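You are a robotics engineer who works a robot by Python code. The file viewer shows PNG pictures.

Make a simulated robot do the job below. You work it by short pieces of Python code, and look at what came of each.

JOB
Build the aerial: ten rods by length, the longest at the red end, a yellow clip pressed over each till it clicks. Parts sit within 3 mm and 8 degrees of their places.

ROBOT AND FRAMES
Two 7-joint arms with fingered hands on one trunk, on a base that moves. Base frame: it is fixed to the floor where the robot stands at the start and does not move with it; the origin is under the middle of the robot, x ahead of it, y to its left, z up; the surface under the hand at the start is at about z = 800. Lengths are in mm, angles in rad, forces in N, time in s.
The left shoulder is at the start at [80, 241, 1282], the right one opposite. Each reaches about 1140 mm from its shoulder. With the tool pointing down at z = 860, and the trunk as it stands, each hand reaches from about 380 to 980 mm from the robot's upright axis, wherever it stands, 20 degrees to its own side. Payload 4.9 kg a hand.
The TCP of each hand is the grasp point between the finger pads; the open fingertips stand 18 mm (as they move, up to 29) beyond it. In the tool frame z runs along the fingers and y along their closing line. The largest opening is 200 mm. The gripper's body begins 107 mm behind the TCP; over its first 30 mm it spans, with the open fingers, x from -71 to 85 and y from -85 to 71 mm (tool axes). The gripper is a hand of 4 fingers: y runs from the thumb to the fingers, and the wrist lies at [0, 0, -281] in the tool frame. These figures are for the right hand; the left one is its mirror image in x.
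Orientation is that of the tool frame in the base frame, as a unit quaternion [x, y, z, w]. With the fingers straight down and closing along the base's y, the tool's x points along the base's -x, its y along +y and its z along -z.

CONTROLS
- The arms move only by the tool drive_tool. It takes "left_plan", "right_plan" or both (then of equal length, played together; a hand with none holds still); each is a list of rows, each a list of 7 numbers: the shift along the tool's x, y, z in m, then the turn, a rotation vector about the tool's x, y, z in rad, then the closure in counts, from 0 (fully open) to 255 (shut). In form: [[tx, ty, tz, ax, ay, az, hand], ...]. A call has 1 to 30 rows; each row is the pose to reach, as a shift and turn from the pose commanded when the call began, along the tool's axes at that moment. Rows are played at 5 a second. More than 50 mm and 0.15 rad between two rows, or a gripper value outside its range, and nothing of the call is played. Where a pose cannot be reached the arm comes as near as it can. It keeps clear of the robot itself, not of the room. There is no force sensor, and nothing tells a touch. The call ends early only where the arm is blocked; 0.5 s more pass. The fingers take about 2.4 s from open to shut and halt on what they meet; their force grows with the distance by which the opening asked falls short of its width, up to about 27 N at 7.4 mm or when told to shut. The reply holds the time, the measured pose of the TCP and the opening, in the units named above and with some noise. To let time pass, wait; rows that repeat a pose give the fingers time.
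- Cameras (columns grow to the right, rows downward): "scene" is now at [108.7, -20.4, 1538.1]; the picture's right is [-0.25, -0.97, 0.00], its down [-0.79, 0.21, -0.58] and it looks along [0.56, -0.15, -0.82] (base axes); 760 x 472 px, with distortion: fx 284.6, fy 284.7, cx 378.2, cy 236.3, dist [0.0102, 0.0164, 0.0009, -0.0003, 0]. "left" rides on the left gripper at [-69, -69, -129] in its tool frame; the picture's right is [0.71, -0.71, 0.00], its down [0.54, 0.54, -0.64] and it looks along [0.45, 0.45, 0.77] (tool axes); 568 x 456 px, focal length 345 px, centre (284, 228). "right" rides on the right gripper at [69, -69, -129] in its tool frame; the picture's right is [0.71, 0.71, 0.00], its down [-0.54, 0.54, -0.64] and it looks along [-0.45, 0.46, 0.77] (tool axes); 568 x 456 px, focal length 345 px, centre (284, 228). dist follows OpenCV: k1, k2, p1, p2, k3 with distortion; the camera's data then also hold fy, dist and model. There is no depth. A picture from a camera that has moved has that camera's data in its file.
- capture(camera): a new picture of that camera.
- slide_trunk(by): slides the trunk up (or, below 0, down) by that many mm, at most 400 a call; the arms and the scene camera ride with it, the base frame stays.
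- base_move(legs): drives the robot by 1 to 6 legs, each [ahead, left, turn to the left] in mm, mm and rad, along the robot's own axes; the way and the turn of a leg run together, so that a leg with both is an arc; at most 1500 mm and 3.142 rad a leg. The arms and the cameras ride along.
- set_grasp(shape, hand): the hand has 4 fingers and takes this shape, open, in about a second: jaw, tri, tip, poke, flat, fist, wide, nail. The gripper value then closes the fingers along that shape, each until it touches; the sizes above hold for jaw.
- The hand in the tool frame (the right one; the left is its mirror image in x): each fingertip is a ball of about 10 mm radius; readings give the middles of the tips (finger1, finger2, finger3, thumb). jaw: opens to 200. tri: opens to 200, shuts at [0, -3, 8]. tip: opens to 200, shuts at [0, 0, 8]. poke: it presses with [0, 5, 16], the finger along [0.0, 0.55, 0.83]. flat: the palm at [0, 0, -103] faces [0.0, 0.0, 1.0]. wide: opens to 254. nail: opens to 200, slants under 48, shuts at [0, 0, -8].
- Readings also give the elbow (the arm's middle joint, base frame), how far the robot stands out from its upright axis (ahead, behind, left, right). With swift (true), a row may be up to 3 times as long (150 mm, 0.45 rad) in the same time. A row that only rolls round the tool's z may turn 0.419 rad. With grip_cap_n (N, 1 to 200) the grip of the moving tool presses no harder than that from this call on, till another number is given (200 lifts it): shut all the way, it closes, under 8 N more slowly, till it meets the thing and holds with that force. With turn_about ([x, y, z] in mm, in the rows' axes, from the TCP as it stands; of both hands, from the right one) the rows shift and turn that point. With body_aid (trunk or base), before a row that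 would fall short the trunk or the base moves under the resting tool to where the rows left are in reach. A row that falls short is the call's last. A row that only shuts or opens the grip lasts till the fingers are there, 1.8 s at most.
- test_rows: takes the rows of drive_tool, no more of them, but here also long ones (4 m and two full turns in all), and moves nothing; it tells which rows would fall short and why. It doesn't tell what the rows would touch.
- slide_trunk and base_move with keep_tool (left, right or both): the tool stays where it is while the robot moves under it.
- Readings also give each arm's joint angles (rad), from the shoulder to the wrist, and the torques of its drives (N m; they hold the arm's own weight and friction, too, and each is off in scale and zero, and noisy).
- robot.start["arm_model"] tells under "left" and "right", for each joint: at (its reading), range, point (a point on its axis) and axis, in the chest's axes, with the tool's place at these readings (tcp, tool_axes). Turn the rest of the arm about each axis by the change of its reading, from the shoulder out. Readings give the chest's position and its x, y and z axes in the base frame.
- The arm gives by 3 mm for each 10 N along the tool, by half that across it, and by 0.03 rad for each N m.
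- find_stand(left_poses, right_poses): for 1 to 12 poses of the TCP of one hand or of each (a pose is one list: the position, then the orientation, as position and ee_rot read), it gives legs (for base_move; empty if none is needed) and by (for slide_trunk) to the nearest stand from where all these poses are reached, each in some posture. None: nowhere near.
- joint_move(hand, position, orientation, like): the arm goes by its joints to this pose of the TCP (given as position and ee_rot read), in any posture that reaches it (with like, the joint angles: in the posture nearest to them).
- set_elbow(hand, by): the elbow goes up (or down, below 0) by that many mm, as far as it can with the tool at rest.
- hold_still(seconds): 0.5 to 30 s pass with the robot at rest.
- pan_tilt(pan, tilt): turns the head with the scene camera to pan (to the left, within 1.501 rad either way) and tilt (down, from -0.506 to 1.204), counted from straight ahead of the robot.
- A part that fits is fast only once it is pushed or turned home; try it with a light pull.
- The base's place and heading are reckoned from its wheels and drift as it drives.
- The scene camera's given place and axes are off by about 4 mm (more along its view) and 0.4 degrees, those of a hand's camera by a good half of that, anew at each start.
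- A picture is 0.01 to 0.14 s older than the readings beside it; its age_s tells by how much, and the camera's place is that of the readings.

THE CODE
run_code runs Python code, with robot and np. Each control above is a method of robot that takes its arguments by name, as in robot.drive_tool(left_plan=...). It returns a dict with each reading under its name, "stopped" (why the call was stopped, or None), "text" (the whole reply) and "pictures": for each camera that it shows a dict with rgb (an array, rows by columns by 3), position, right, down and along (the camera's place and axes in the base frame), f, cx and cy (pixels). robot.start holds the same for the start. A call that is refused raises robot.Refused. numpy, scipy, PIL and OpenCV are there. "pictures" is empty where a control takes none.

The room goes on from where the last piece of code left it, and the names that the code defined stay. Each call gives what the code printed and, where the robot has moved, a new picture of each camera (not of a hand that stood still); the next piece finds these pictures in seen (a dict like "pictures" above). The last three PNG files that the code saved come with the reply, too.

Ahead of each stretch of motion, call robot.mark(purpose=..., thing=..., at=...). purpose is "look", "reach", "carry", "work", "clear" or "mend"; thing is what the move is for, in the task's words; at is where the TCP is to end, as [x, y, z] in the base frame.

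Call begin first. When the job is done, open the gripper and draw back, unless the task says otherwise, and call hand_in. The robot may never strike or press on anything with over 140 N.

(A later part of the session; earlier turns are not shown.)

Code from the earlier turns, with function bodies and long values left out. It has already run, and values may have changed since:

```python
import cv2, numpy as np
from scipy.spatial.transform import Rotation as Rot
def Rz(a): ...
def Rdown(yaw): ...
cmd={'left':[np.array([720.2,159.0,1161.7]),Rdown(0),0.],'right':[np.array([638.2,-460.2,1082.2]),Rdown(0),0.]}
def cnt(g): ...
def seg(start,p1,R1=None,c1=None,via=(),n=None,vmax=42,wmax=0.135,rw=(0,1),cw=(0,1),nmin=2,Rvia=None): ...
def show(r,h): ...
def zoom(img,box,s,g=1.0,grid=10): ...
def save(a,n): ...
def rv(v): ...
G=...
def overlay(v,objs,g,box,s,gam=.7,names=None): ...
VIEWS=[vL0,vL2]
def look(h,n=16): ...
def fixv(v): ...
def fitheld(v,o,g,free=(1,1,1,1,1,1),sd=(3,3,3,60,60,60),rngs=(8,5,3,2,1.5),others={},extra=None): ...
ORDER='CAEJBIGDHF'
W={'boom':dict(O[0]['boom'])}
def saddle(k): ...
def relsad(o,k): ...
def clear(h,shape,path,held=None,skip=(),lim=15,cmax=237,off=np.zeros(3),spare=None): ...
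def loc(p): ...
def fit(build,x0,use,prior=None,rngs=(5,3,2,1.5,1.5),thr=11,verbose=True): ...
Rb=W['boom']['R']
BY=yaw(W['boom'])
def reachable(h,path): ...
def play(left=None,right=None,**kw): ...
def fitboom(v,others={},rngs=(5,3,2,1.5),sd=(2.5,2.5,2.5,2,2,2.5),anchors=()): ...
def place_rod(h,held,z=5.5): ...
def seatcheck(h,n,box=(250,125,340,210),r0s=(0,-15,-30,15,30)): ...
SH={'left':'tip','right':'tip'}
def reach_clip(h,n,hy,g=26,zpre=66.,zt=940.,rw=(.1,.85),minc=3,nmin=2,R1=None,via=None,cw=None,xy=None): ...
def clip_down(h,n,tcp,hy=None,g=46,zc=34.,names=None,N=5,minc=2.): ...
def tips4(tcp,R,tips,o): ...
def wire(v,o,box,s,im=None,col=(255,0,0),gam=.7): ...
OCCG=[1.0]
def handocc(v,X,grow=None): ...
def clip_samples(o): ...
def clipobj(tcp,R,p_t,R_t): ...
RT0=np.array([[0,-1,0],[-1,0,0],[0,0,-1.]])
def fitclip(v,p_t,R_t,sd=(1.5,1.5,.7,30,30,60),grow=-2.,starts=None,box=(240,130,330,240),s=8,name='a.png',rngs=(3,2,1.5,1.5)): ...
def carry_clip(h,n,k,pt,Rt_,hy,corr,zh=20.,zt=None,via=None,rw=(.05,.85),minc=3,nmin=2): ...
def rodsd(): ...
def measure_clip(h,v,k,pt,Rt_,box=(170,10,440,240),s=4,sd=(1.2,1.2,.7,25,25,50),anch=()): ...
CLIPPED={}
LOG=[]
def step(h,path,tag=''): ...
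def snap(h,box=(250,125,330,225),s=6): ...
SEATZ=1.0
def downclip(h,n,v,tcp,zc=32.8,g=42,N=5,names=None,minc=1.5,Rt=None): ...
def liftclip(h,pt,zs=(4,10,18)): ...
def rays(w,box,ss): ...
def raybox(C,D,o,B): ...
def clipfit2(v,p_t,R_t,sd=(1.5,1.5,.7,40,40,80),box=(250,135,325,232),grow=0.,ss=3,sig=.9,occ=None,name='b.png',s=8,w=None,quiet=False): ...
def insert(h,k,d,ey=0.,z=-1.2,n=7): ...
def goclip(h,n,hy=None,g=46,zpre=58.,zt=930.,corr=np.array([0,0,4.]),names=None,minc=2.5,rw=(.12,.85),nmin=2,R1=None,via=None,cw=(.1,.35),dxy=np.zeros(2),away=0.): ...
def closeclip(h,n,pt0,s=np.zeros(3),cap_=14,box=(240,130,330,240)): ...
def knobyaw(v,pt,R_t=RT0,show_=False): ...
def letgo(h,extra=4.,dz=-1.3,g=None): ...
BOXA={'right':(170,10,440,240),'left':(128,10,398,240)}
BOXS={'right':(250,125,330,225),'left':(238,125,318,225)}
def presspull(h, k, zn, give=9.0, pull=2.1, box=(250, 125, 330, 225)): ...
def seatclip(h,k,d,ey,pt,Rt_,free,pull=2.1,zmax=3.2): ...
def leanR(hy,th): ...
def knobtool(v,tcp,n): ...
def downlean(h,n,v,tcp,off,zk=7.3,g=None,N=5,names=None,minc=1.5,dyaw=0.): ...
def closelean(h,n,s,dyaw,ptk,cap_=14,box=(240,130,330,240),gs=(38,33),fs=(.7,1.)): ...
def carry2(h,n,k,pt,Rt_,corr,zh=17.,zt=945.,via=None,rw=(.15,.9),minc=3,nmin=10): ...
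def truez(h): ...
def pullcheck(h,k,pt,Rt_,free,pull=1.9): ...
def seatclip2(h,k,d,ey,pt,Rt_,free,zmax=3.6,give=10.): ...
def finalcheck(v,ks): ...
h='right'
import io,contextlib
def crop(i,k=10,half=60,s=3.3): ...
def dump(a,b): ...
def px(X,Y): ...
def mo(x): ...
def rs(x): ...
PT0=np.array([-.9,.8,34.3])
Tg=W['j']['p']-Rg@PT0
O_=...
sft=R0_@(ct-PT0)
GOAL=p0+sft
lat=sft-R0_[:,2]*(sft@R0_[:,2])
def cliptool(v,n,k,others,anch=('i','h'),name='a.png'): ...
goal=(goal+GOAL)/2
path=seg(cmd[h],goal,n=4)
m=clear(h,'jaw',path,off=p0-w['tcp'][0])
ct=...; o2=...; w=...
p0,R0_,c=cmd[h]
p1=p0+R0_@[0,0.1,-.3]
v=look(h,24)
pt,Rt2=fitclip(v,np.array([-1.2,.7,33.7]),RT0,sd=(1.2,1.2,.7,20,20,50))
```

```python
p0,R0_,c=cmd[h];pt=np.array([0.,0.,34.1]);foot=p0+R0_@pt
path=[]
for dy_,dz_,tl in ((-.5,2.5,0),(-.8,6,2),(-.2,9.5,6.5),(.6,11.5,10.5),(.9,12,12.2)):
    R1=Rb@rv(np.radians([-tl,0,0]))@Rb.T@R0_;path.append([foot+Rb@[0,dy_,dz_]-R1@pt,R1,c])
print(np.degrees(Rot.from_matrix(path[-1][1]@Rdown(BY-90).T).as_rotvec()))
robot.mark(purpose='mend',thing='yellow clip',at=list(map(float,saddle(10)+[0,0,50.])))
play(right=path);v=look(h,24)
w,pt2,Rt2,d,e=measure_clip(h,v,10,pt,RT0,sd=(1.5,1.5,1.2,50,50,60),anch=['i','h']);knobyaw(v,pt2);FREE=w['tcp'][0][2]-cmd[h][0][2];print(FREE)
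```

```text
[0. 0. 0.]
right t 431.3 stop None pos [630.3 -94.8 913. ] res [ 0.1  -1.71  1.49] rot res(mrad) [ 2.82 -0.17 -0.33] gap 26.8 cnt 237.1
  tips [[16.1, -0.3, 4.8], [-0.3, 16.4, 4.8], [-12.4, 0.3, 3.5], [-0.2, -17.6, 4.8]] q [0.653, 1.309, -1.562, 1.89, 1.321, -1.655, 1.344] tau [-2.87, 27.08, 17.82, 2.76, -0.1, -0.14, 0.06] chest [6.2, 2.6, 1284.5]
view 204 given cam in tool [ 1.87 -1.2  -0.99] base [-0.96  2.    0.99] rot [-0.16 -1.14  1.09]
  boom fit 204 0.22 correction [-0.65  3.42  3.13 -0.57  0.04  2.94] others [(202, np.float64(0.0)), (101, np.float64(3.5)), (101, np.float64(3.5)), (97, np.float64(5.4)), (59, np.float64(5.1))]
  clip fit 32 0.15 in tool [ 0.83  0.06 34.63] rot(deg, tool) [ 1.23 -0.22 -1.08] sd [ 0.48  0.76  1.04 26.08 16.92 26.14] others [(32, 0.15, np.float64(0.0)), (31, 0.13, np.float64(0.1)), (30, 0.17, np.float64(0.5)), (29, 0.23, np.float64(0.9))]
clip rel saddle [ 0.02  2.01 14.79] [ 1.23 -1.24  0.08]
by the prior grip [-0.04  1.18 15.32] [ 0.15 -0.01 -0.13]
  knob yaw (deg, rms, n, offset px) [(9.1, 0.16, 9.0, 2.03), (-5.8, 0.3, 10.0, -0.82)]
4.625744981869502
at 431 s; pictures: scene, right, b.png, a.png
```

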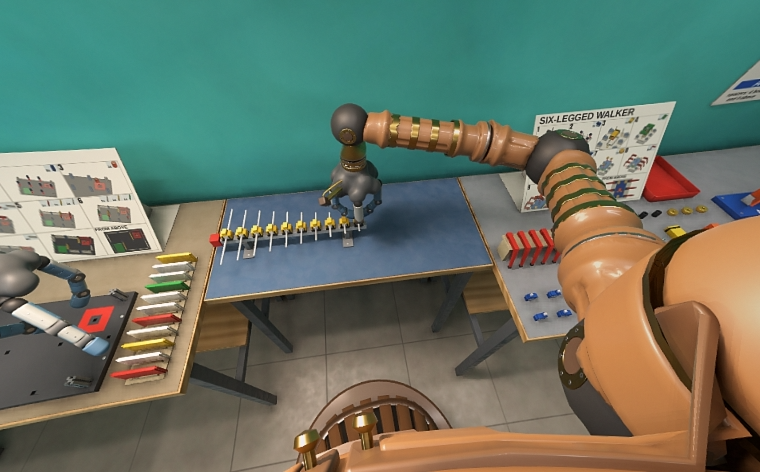

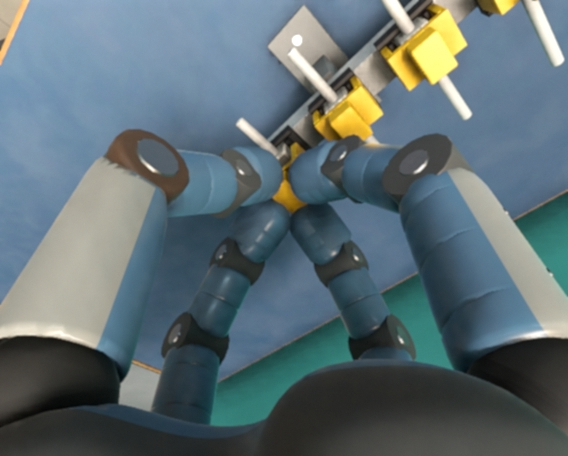

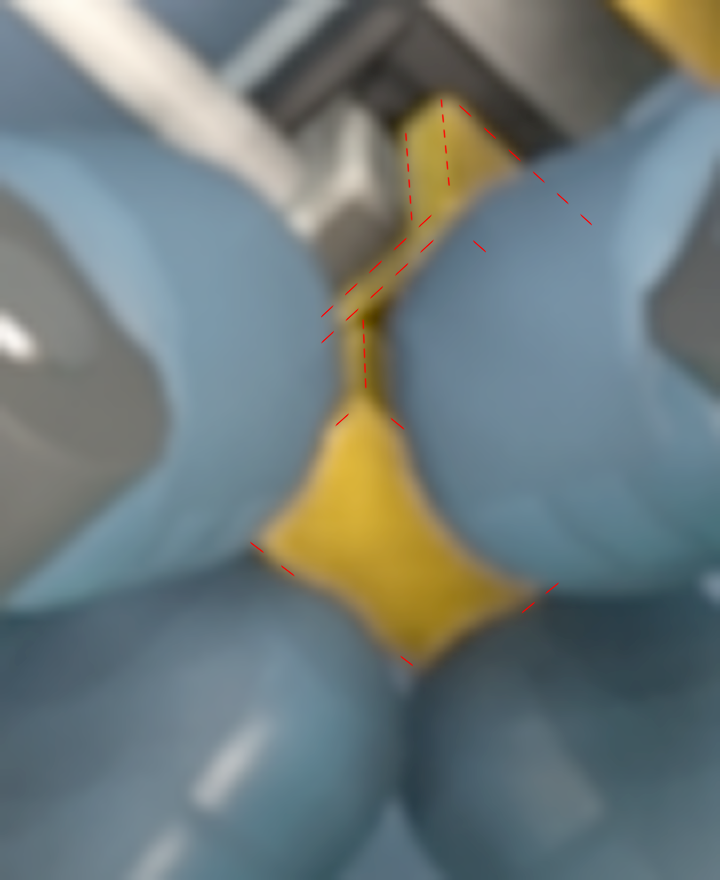

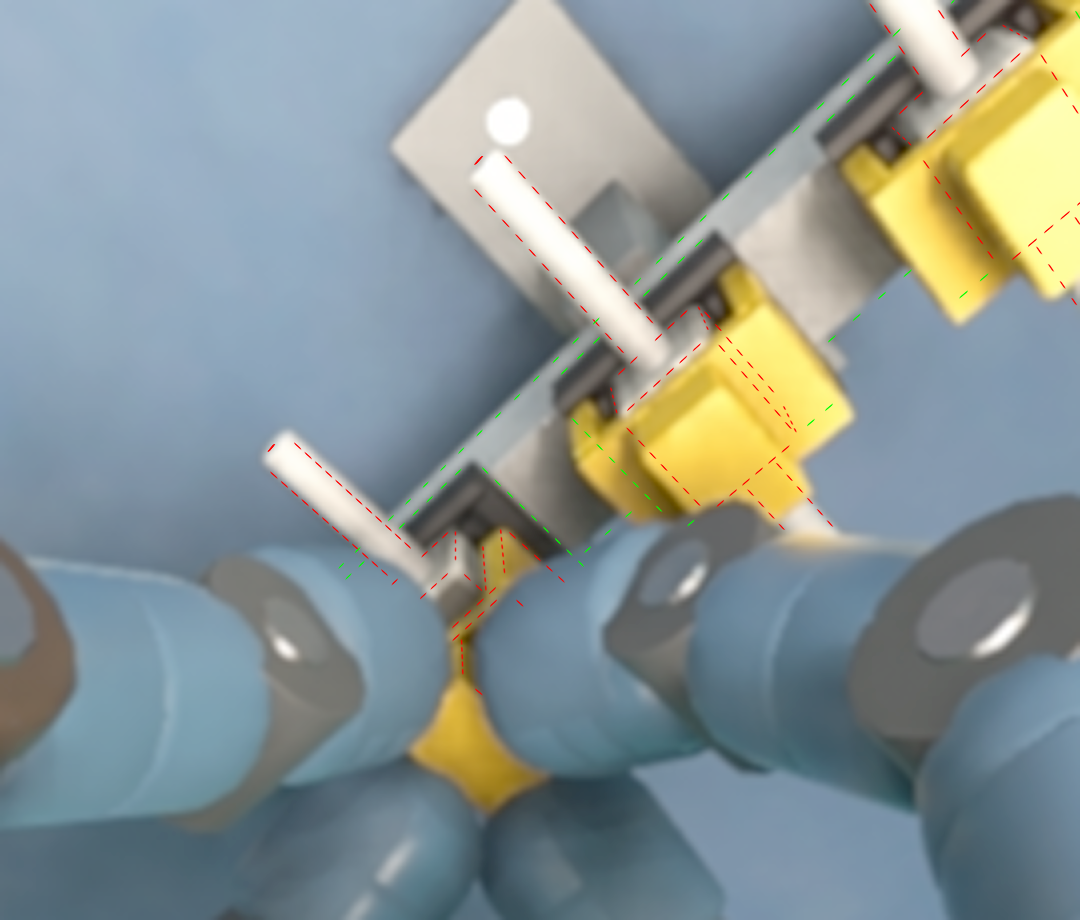

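```python
v204=v
ims=[]
for i,pp in ((121,(-1.35,.55,33.65)),(147,(-1.2,.55,33.9)),(153,(-1.2,.7,34.)),(204,(0.3,0,34.3))):
    p_,R_=clipfit2(VIEWS[i],np.array(pp),RT0,name='c.png')
    ims.append(wire(fixv(VIEWS[i]),clipobj(*VIEWS[i]['tcp'],p_,R_),(262,135,318,222),8))
save(np.hstack(ims),'a.png')
save(np.hstack([zoom(VIEWS[i]['rgb'],(262,135,318,222),8,.7) for i in (121,147,153,204)]),'b.png')
```

```text
clip fit2 n 1055 cost 587.5 in tool [-1.75  0.47 35.58] rot(deg) [0.38 2.05 2.88] sd [0.15 0.17 0.31 7.   4.67 6.55] others [(np.float64(594.9), np.float64(4.0)), (np.float64(601.0), np.float64(3.5)), (np.float64(606.5), np.float64(4.4)), (np.float64(668.0), np.float64(7.7))]
  clip fit2 n 1099 cost 676.5 in tool [-1.23 -0.83 33.86] rot(deg) [-0.24  1.26  3.96] sd [0.14 0.2  0.33 5.54 4.78 9.18] others [(np.float64(679.3), np.float64(1.9)), (np.float64(680.5), np.float64(2.8)), (np.float64(696.8), np.float64(9.2)), (np.float64(707.0), np.float64(12.7))]
  clip fit2 n 902 cost 467.2 in tool [-0.54  1.1  33.33] rot(deg) [-1.95  0.15 -4.25] sd [0.17 0.22 0.37 7.2  5.8  9.39] others [(np.float64(468.1), np.float64(3.1)), (np.float64(469.7), np.float64(2.3)), (np.float64(470.0), np.float64(1.4)), (np.float64(471.0), np.float64(3.2))]
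  clip fit2 n 981 cost 539.6 in tool [ 1.34  1.38 34.01] rot(deg) [-0.42 -3.77 -5.42] sd [0.17 0.18 0.41 5.16 5.03 8.26] others [(np.float64(541.0), np.float64(0.8))]
at 431 s; pictures: c.png, a.png, b.png
```

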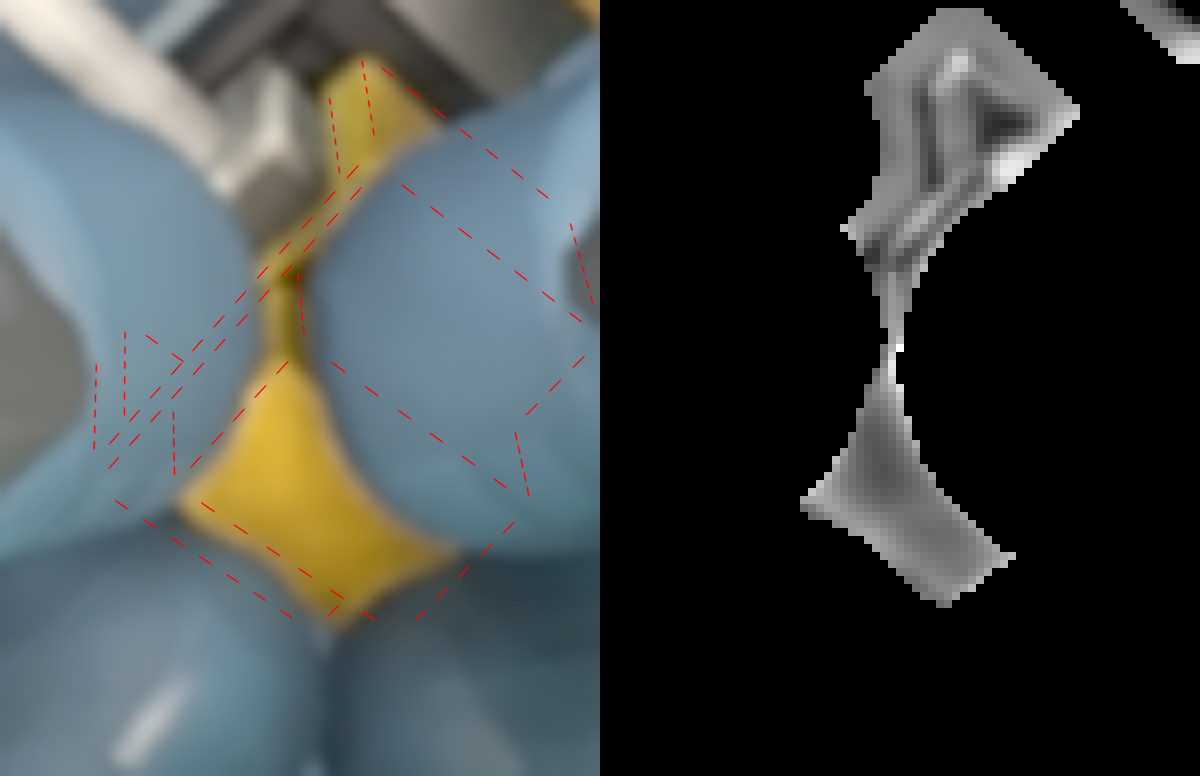

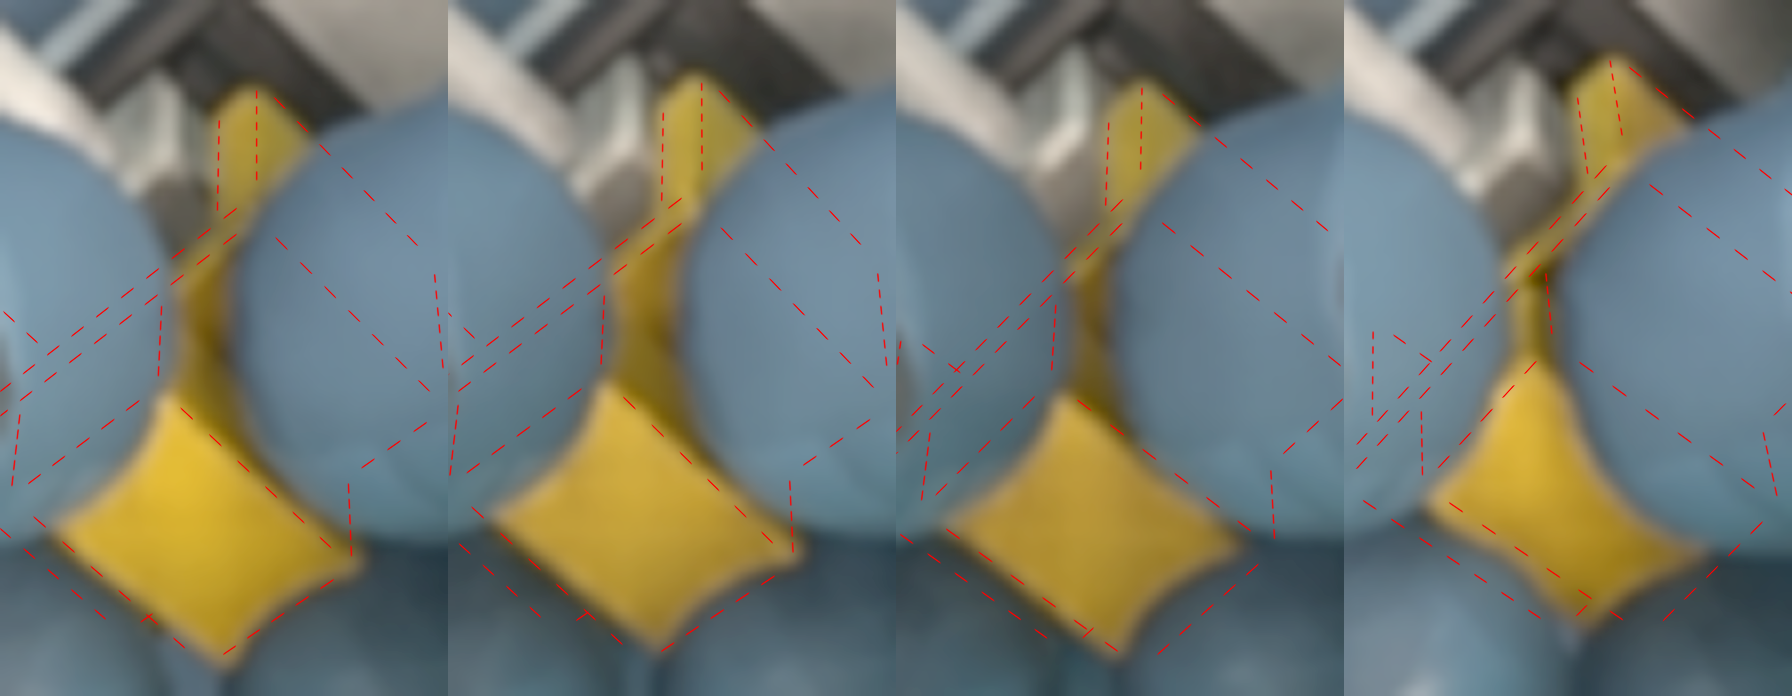

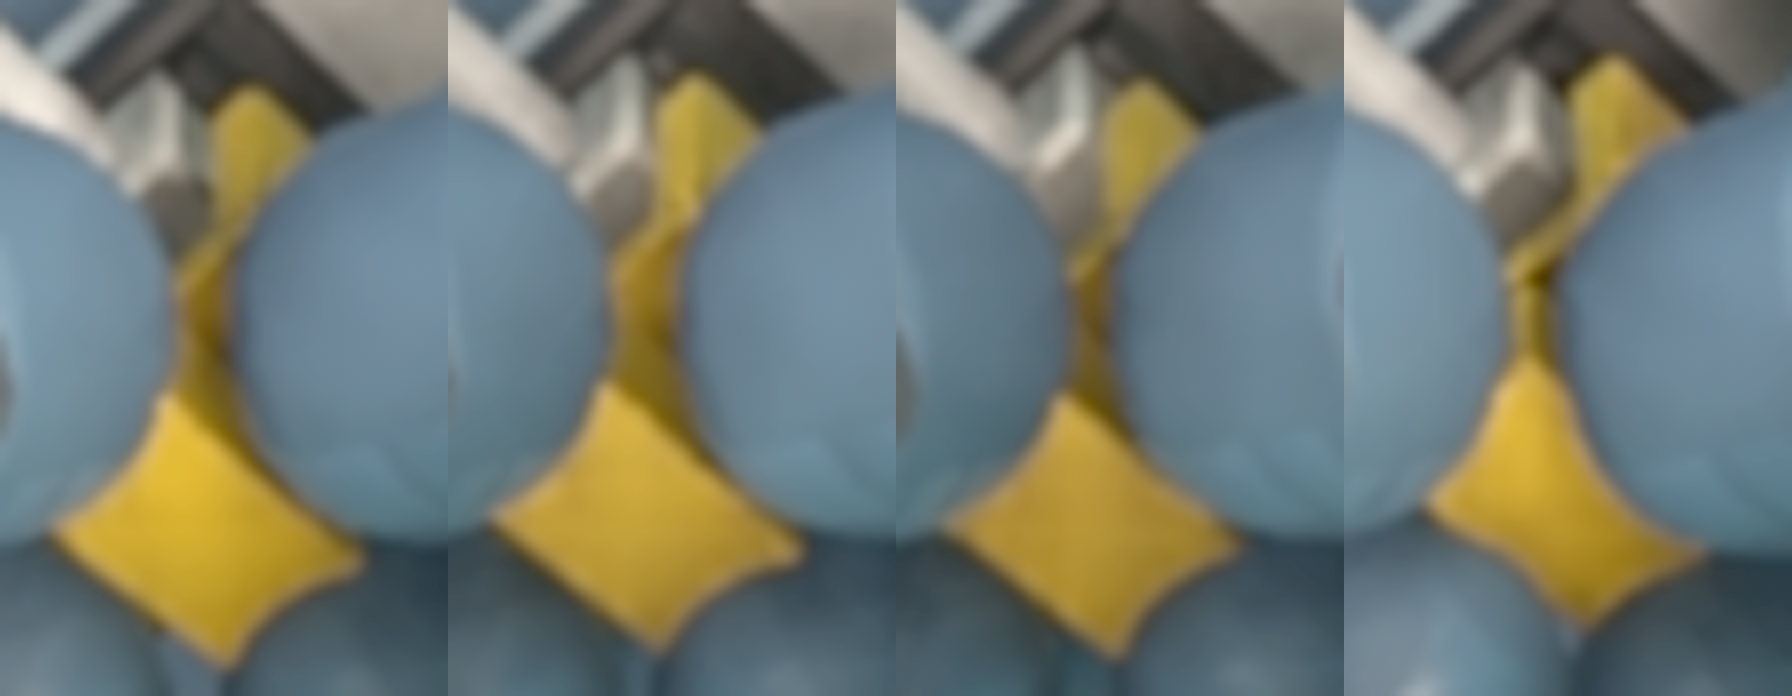

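```python
pt=np.array([.85,.45,34.7]);Rt_=RT0.copy()
ims=[]
for i,k,pp in ((121,10,(-1.35,.55,33.65)),(147,7,(-1.2,.55,33.9)),(153,6,(-1.2,.7,34.)),(204,10,pt)):
    Oo=dict(rodsd(),**{n:W[n] for kk,n in CLIPPED.items() if (kk>k or i==204)})
    for an in ((),tuple(ORDER[j-1] for j in (k,k-1,k-2))):
        with contextlib.redirect_stdout(io.StringIO()):w_=fitboom(VIEWS[i],others=Oo,anchors=an)
        o=clipobj(*w_['tcp'],np.array(pp),RT0);print(i,an,relsad(o,k),fit.n)
    OCCG[0]=-1;ims.append(overlay(w_,dict(Oo,boom=W['boom'],o=o),G,(258,112,326,170),7));OCCG[0]=1.
save(np.vstack([np.hstack(ims[:2]),np.hstack(ims[2:])]),'a.png')
print(loc(cmd[h][0]))
```

```text
121 () (array([-1.3 ,  2.83, 20.58]), array([ 0.35, -0.12,  0.  ])) 74
121 ('F', 'H', 'D') (array([-1.05,  2.55, 19.54]), array([ 0.23, -0.21,  0.18])) 257
147 () (array([-0.48, -0.15, 17.33]), array([-0.1 , -0.28,  0.05])) 94
147 ('G', 'I', 'B') (array([-0.36, -0.04, 17.18]), array([-0.16, -0.33,  0.16])) 161
153 () (array([-0.12, -0.47, 17.65]), array([-0.69,  0.12, -0.22])) 89
153 ('I', 'B', 'J') (array([-0.04, -0.48, 17.29]), array([-0.7 ,  0.18, -0.17])) 258
204 () (array([ 0.36,  1.97, 16.  ]), array([ 0.11, -0.  , -0.15])) 36
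204 ('F', 'H', 'D') (array([ 0.7 ,  1.65, 14.37]), array([ 0.05, -0.05, -0.02])) 82
[   0.71 -378.86   44.8 ]
at 431 s; pictures: a.png
```

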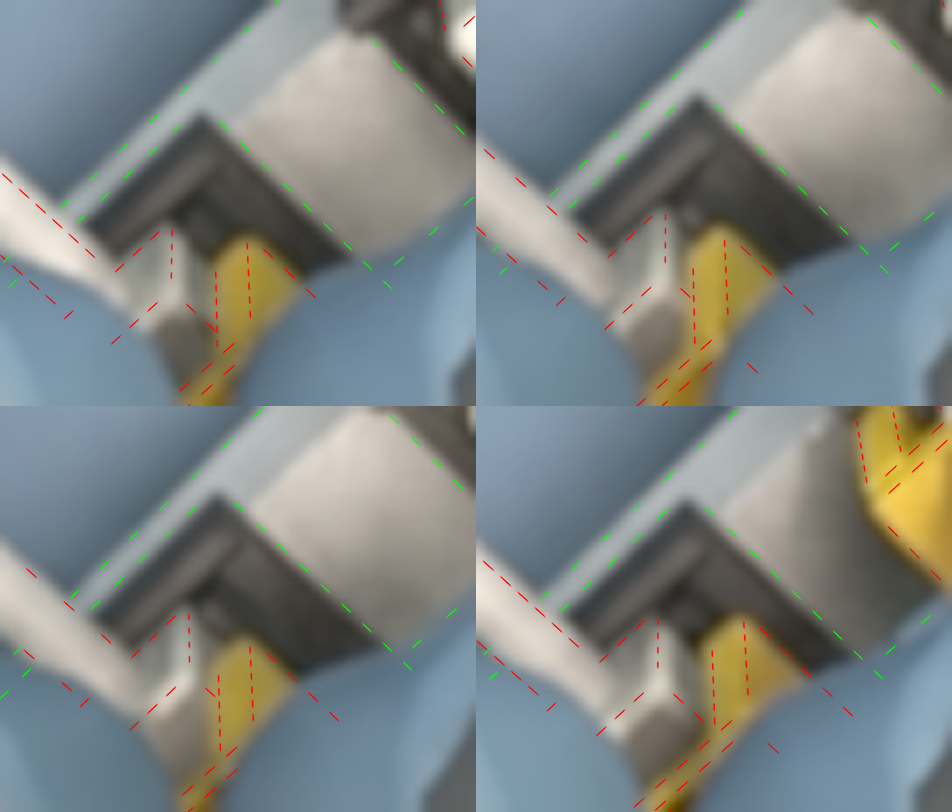

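```python
_mark=robot.mark
def insertm(h,k,d,ey=0.,z=-1.2):
    p0,R0_,c=cmd[h];s=Rb@[-d[0],-d[1],0];dz=z-d[2]
    zs=[.1,.3,.52,.7,.82,.92,1.];fs=[.65,1,1,1,1,1,1]
    robot.mark(purpose='mend',thing='yellow clip',at=list(map(float,saddle(k)+[0,0,35.6])))
    play(**{h:[[p0+s*f+[0,0,dz*t],Rz(-ey*f)@R0_,c] for t,f in zip(zs,fs)]});return look(h,24)
v=insertm(h,10,[.3,1.95,15.2],z=-1.0)
w,pt2,Rt2,d,e=measure_clip(h,v,10,pt,Rt_,sd=(1.2,1.2,1.5,30,30,50),box=BOXA[h],anch=['i','h']);z1=w['tcp'][0][2]
print('light push: tcp over saddle',round(z1-saddle(10)[2],2),'true-cmd',z1-cmd[h][0][2])
```

```text
right t 433.2 stop None pos [630.8 -94.8 898.2] res [1.14 0.19 2.89] rot res(mrad) [ 9.79 -2.01 -0.33] gap 25.9 cnt 237.1
  tips [[15.2, -0.5, 3.8], [-0.3, 16.4, 4.8], [-11.0, 0.4, 1.9], [-0.2, -17.6, 4.8]] q [0.66, 1.304, -1.585, 1.887, 1.311, -1.63, 1.339] tau [-3.42, 24.68, 13.79, 0.93, -0.02, -0.32, -0.04] chest [4.6, 1.6, 1281.3]
view 205 given cam in tool [ 1.34 -2.3  -0.56] base [-2.12  1.6   0.57] rot [-1.44 -1.33  1.05]
  boom fit 195 0.21 correction [-2.18  2.16  4.17  0.02 -0.35  2.56] others [(192, np.float64(0.0)), (192, np.float64(0.2)), (175, np.float64(0.2)), (89, np.float64(4.7)), (78, np.float64(5.1))]
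  clip fit 31 0.16 in tool [ 0.64  0.69 34.64] rot(deg, tool) [ 1.07  0.36 -2.28] sd [ 0.52  0.67  1.22 19.66 14.8  25.77] others [(30, 0.14, np.float64(0.2)), (30, 0.14, np.float64(0.2)), (28, 0.14, np.float64(0.3)), (22, 0.19, np.float64(0.3))]
clip rel saddle [-0.18  0.72  1.03] [ 2.42 -0.97 -0.95]
by the prior grip [-0.42  0.93  0.97] [ 0.13  0.07 -0.57]
light push: tcp over saddle 35.66 true-cmd 7.064817201034202
at 433 s; pictures: scene, right, b.png, a.png
```

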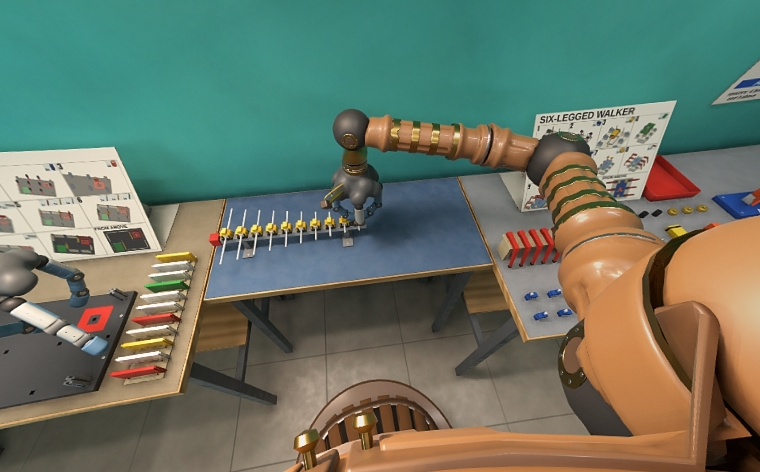

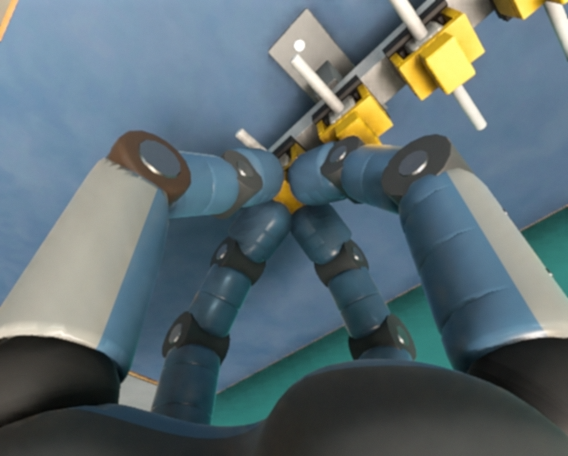

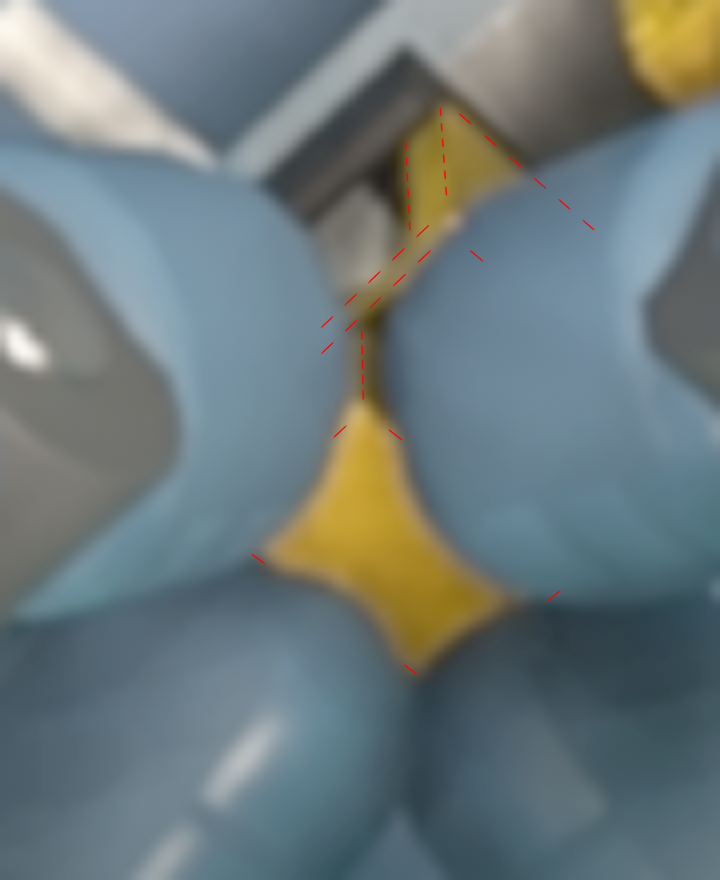

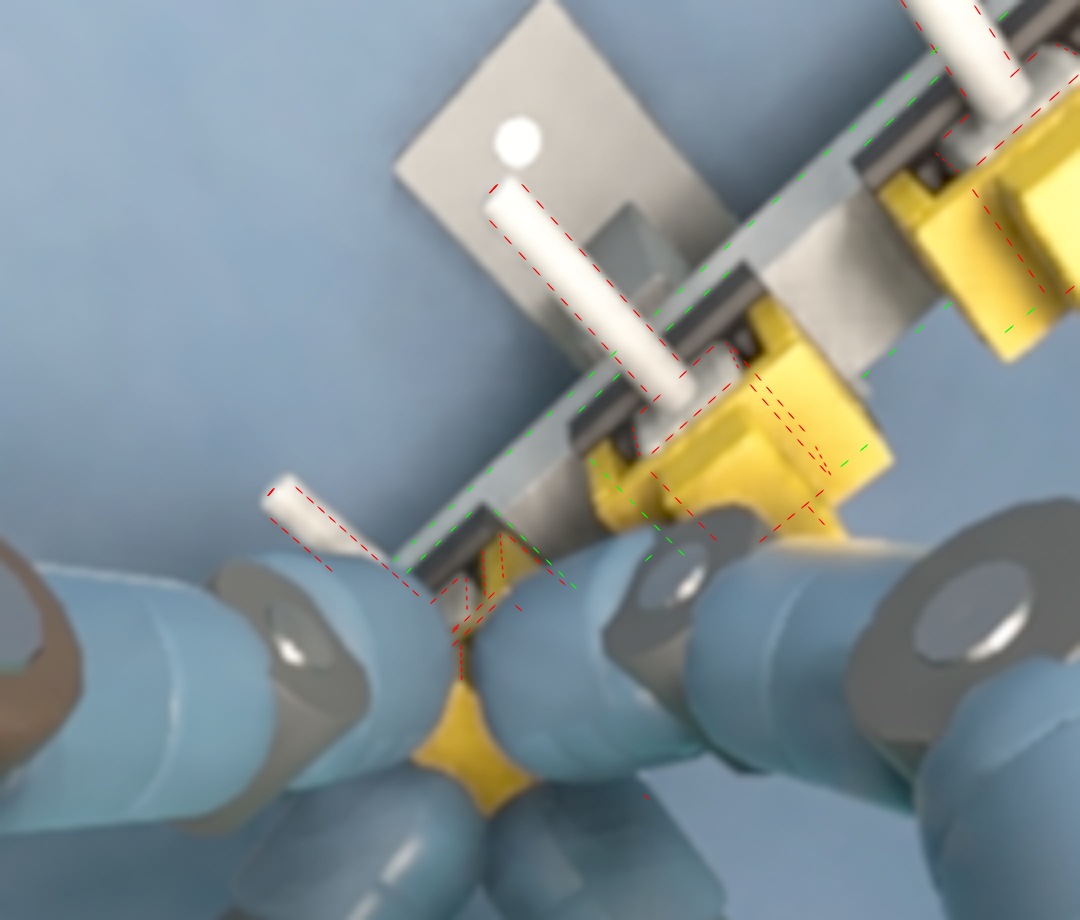

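```python
free=5.0;p0,R0_,c=cmd[h];p0=p0+Rb@[0,-.4,0]
robot.mark(purpose='work',thing='yellow clip',at=list(map(float,saddle(10)+[0,0,35.])))
ims=[snap(h,BOXS[h])]
step(h,[[np.r_[p0[:2],z],R0_,c] for z in np.linspace(p0[2],z1-free-10.5,4)[1:]],'press')
ims.append(snap(h,BOXS[h]));save(np.hstack(ims),'c.png')
zp,v,w=truez(h);print('pressed: tcp over saddle',zp-saddle(10)[2],'give',zp-cmd[h][0][2]-free)
```

```text
press t 434.0 cmd z 886.9 pos [629.8 -95.  897.6] res [ 0.18  0.39 10.73] tau [-2.16 19.44  6.36 -1.17] tips [3.1 4.8 1.9 5. ] [13.9  16.4  11.01 15.9 ]
pressed: tcp over saddle 35.86870199483826 give 10.708506858309875
at 434 s; pictures: scene, c.png
```

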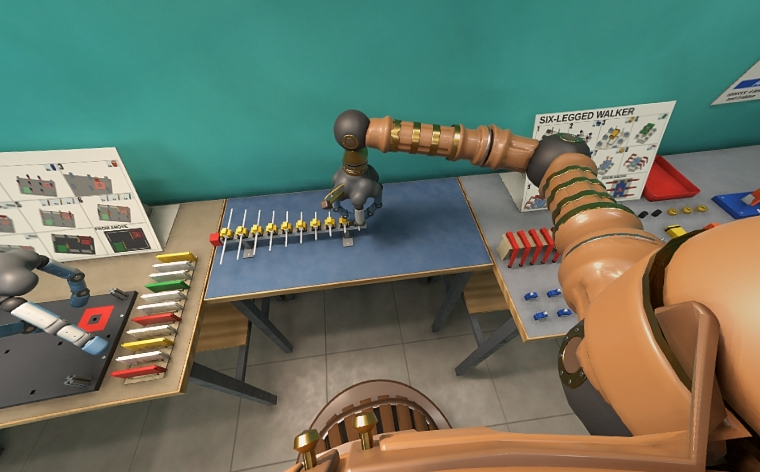

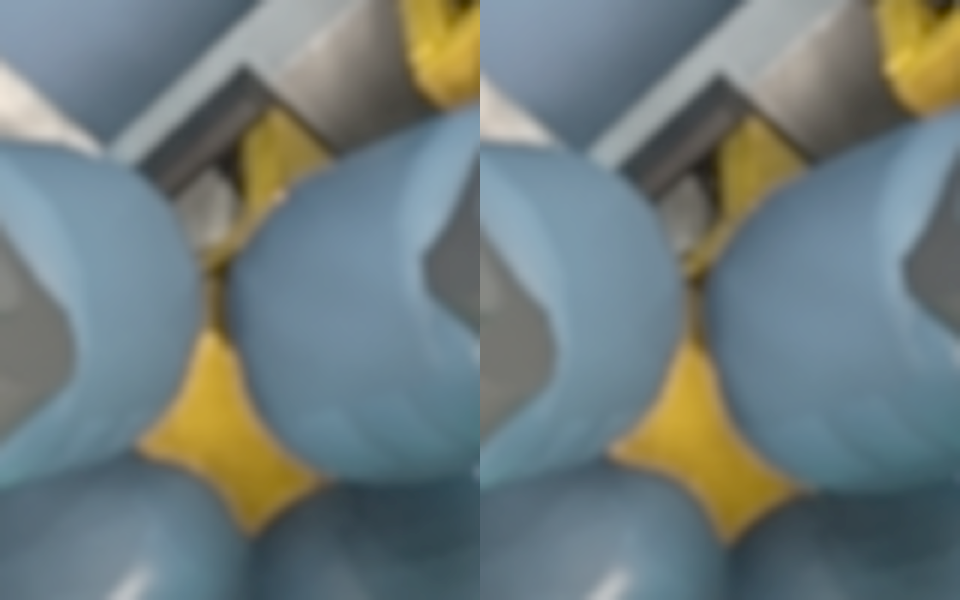

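```python
p0,R0_,c=cmd[h];ims=[snap(h,BOXS[h])]
robot.mark(purpose='work',thing='yellow clip',at=list(map(float,saddle(10)+[0,0,36.])))
step(h,[[np.r_[p0[:2],z],R0_,c] for z in (892,896,898.2,899.1)],'pull ')
ims.append(snap(h,BOXS[h]));save(np.hstack(ims),'c.png')
v=look(h,24);w,pt2,Rt2,d,e=measure_clip(h,v,10,pt,Rt_,sd=(1.2,1.2,1.5,30,30,50),box=BOXA[h],anch=['i','h'])
print('true rise of the hand from press to pull',round(w['tcp'][0][2]-zp,2),'give in the pull',round(free-(w['tcp'][0][2]-cmd[h][0][2]),2))
```

```text
pull  t 435.0 cmd z 899.1 pos [629.7 -95.5 897.8] res [ 0.08 -0.11 -1.3 ] tau [-1.39 28.12 17.52  2.39] tips [4.2 4.8 1.9 5.3] [16.   16.4  11.01 16.6 ]
view 207 given cam in tool [ 0.97 -0.96 -2.58] base [-0.84  1.07  2.59] rot [-0.34 -1.21  3.26]
  boom fit 198 0.21 correction [-1.22  2.68  4.75  0.25 -0.52  2.54] others [(195, np.float64(0.0)), (123, np.float64(4.5)), (123, np.float64(4.3)), (97, np.float64(5.1)), (72, np.float64(4.6))]
  clip fit 30 0.14 in tool [ 0.77 -0.26 35.17] rot(deg, tool) [-0.73  0.95  0.65] sd [ 0.49  0.68  1.12 20.64 15.07 24.55] others [(29, 0.22, np.float64(0.9)), (28, 0.21, np.float64(0.9)), (27, 0.25, np.float64(0.8)), (22, 0.23, np.float64(1.1))]
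clip rel saddle [-1.28  0.51  0.67] [-0.54  0.73 -1.29]
by the prior grip [-0.57  0.59  1.14] [ 0.13  0.01 -0.34]
true rise of the hand from press to pull -0.03 give in the pull 1.55
at 435 s; pictures: scene, c.png, b.png, a.png
```

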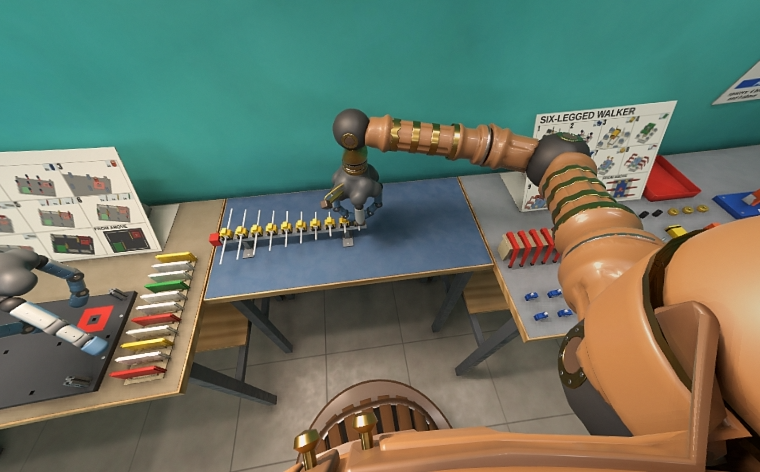

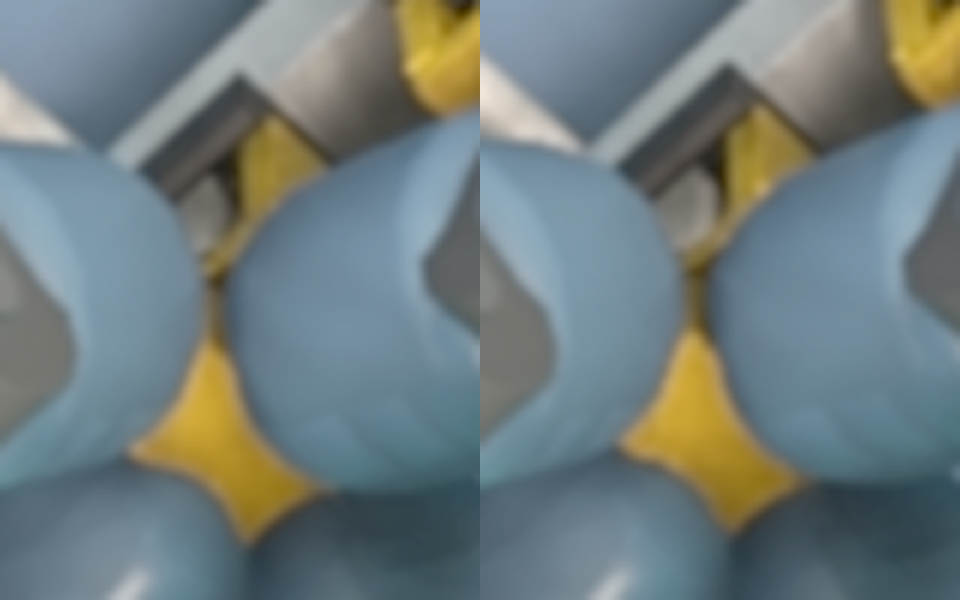

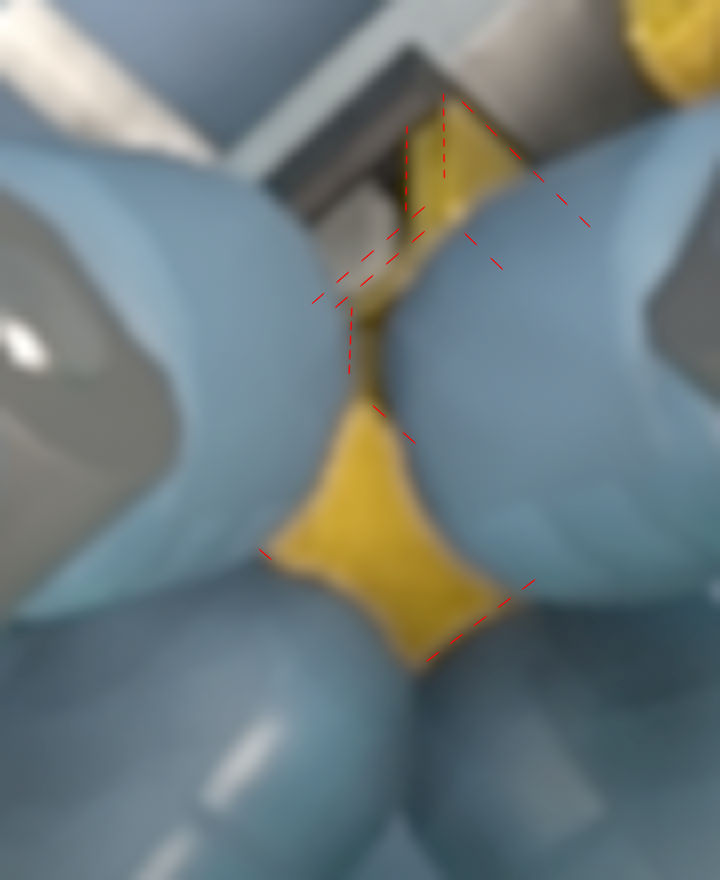

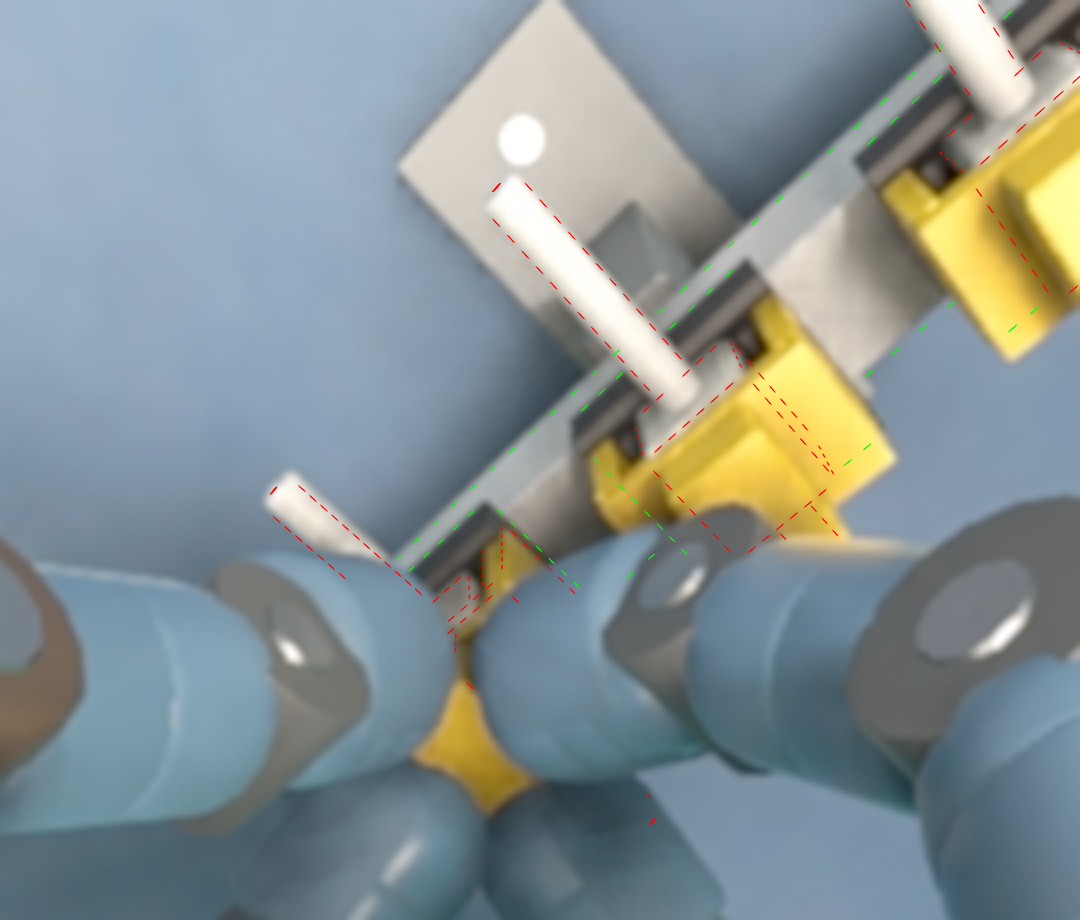

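```python
W['j']=dict(kind='clip',p=saddle(10)+[0,0,SEATZ],R=Rb.copy());CLIPPED[10]='j'
rr=letgo(h,g=31,dz=-2.0)
save(snap(h,(220,100,360,250),6),'c.png')
```

```text
right t 436.0 stop None pos [628.6 -96.3 899.2] res [-1.02 -0.91  2.1 ] rot res(mrad) [7.15 0.98 0.99] gap 31.5 cnt 215.5
  tips [[18.0, 0.2, 4.5], [-0.1, 17.4, 4.9], [-13.1, 0.2, 1.7], [-0.3, -19.0, 5.0]] q [0.661, 1.3, -1.581, 1.888, 1.309, -1.635, 1.339] tau [-2.79, 27.02, 16.27, 2.52, 0.09, -0.54, 0.11] chest [4.7, 2.3, 1281.4]
tip radii [18.  17.4 13.1 19. ]
at 436 s; pictures: scene, right, c.png
```

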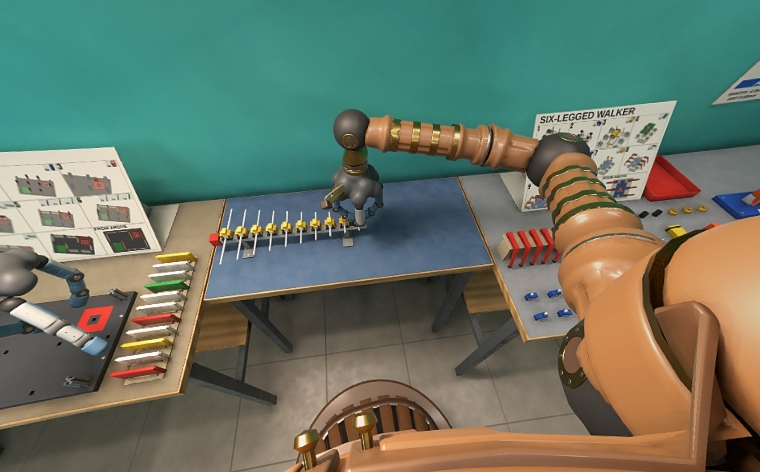

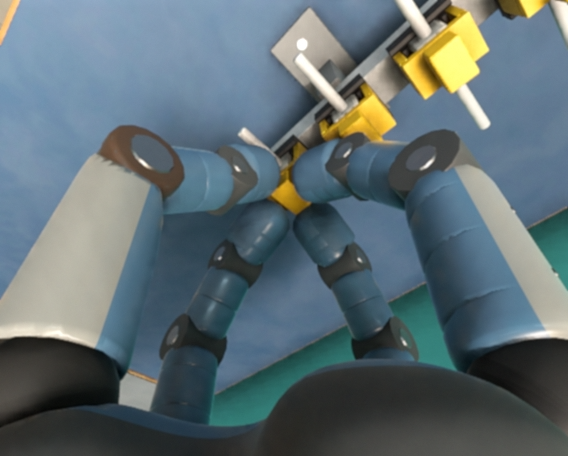

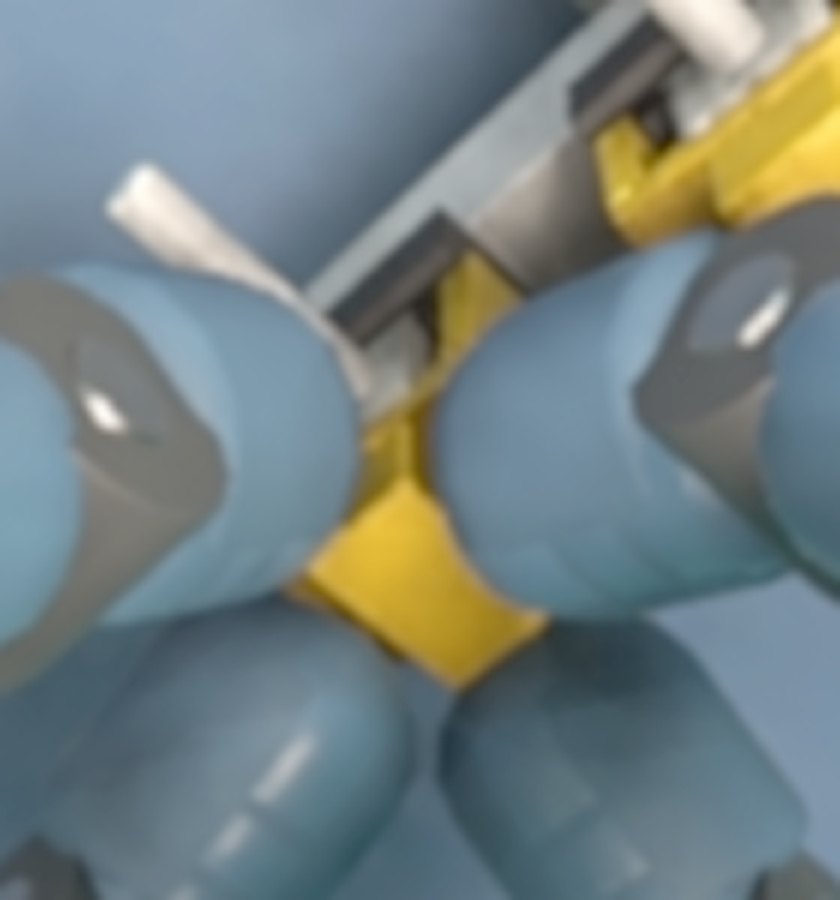

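```python
for L_ in LOG:
    if isinstance(L_[0],dict):
        r_,c_=L_;T=np.array(r_['right_fingertips'])
        if abs(T[0,0])>120 and c_['right'][2]>225 and 150<r_['time_s']<260:print(r_['time_s'],round(c_['right'][2]),r_['right_finger_gap'],T.tolist())
p0,R0_,c=cmd[h];CORR=np.array([-1.2,2.2,5.2])
pre=[[p0+[0,0,2.5],R0_,c],[p0+[0,0,9],R0_,c]]
tgt=saddle(9)+[0,0,70]-Rdown(BY-90)@[-.9,.8,0]-CORR
path=seg(pre[-1],tgt,Rdown(BY-90),via=[pre[-1][0]+[0,0,22]],n=4)
robot.mark(purpose='clear',thing='yellow clip',at=list(map(float,tgt)))
play(right=pre+path)
robot.mark(purpose='reach',thing='yellow clip',at=list(map(float,saddle(9)+[0,0,32.5])))
r=robot.set_grasp(shape='tip',hand='right');last=r;show(r,h);SH[h]='tip';cmd[h][2]=0.
print(r['text'][:300])
v=look(h,24);w=finalcheck(v,range(8,11));print('true-cmd',w['tcp'][0]-cmd[h][0])
```

```text
right t 437.7 stop None pos [634.  -51.7 933.2] res [-1.16  0.26  1.69] rot res(mrad) [7.15 0.98 0.99] gap 31.5 cnt 215.5
  tips [[24.6, -0.2, 8.3], [-0.7, 25.6, 7.2], [-24.5, 0.5, 8.5], [-0.3, -24.9, 8.0]] q [0.559, 1.339, -1.525, 1.85, 1.358, -1.67, 1.395] tau [-3.46, 28.89, 17.85, 1.44, 0.06, -0.2, 0.16] chest [4.9, 2.3, 1281.1]
right t 438.6 stop None pos [634.1 -51.6 933.1] res [-1.06  0.36  1.59] rot res(mrad) [7.15 0.98 0.99] gap 190.3 cnt 215.5
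  tips [[138.1, -0.9, -5.7], [-0.1, 107.8, 9.7], [-141.6, -0.4, -9.1], [-0.1, -107.8, 8.8]] q [0.56, 1.339, -1.525, 1.85, 1.358, -1.67, 1.393] tau [-2.29, 28.57, 17.17, 1.9, -0.1, -0.08, 0.11] chest [4.9, 2.4, 1281.1]
time_s: 438.6
left_position: [469.7, 531.3, 985.6]
left_ee_rot: [0.924, 0.383, -0.003, -0.001]
left_finger_gap: 27.8
left_shape: tip
left_fingertips: [[-145.7, 0.4, -12.5], [-0.2, 22.5, 7.3], [144.9, 0.3, -11.8], [-0.3, -22.7, 8.4]]
left_joint angles: [1.653, 1.573, -1.604, 2.152, 1.555, -1.545, -0.
view 208 given cam in tool [ 0.18 -1.34  0.21] base [-1.31  0.34 -0.2 ] rot [-3.34 -1.1   0.74]
  boom fit 378 0.21 correction [-0.32  1.77  3.51 -2.06  1.14  1.5 ] others [(378, np.float64(0.0)), (378, np.float64(0.0)), (378, np.float64(0.0)), (377, np.float64(0.0)), (349, np.float64(0.5))]
8 clip [-0.03  0.02  1.93] [-0.82 -0.73  0.37] (90, 0.25) | rod 90 [-0.13  0.51  2.06] [ 0.07 -0.05 -0.  ] 70
9 clip [0.15 0.18 1.46] [ 0.35 -0.98  0.32] (104, 0.16) | rod 80 [ 0.12 -0.07  1.37] [-0.22  0.68 -0.  ] 65
10 clip [0.1  0.18 1.3 ] [ 0.05 -0.7   0.04] (98, 0.24) | rod 69 [-0.13  0.4   1.11] [ 0.14 -0.54 -0.  ] 69
true-cmd [-1.37  2.14  5.1 ]
at 439 s; pictures: scene, right, a.png, b.png
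```

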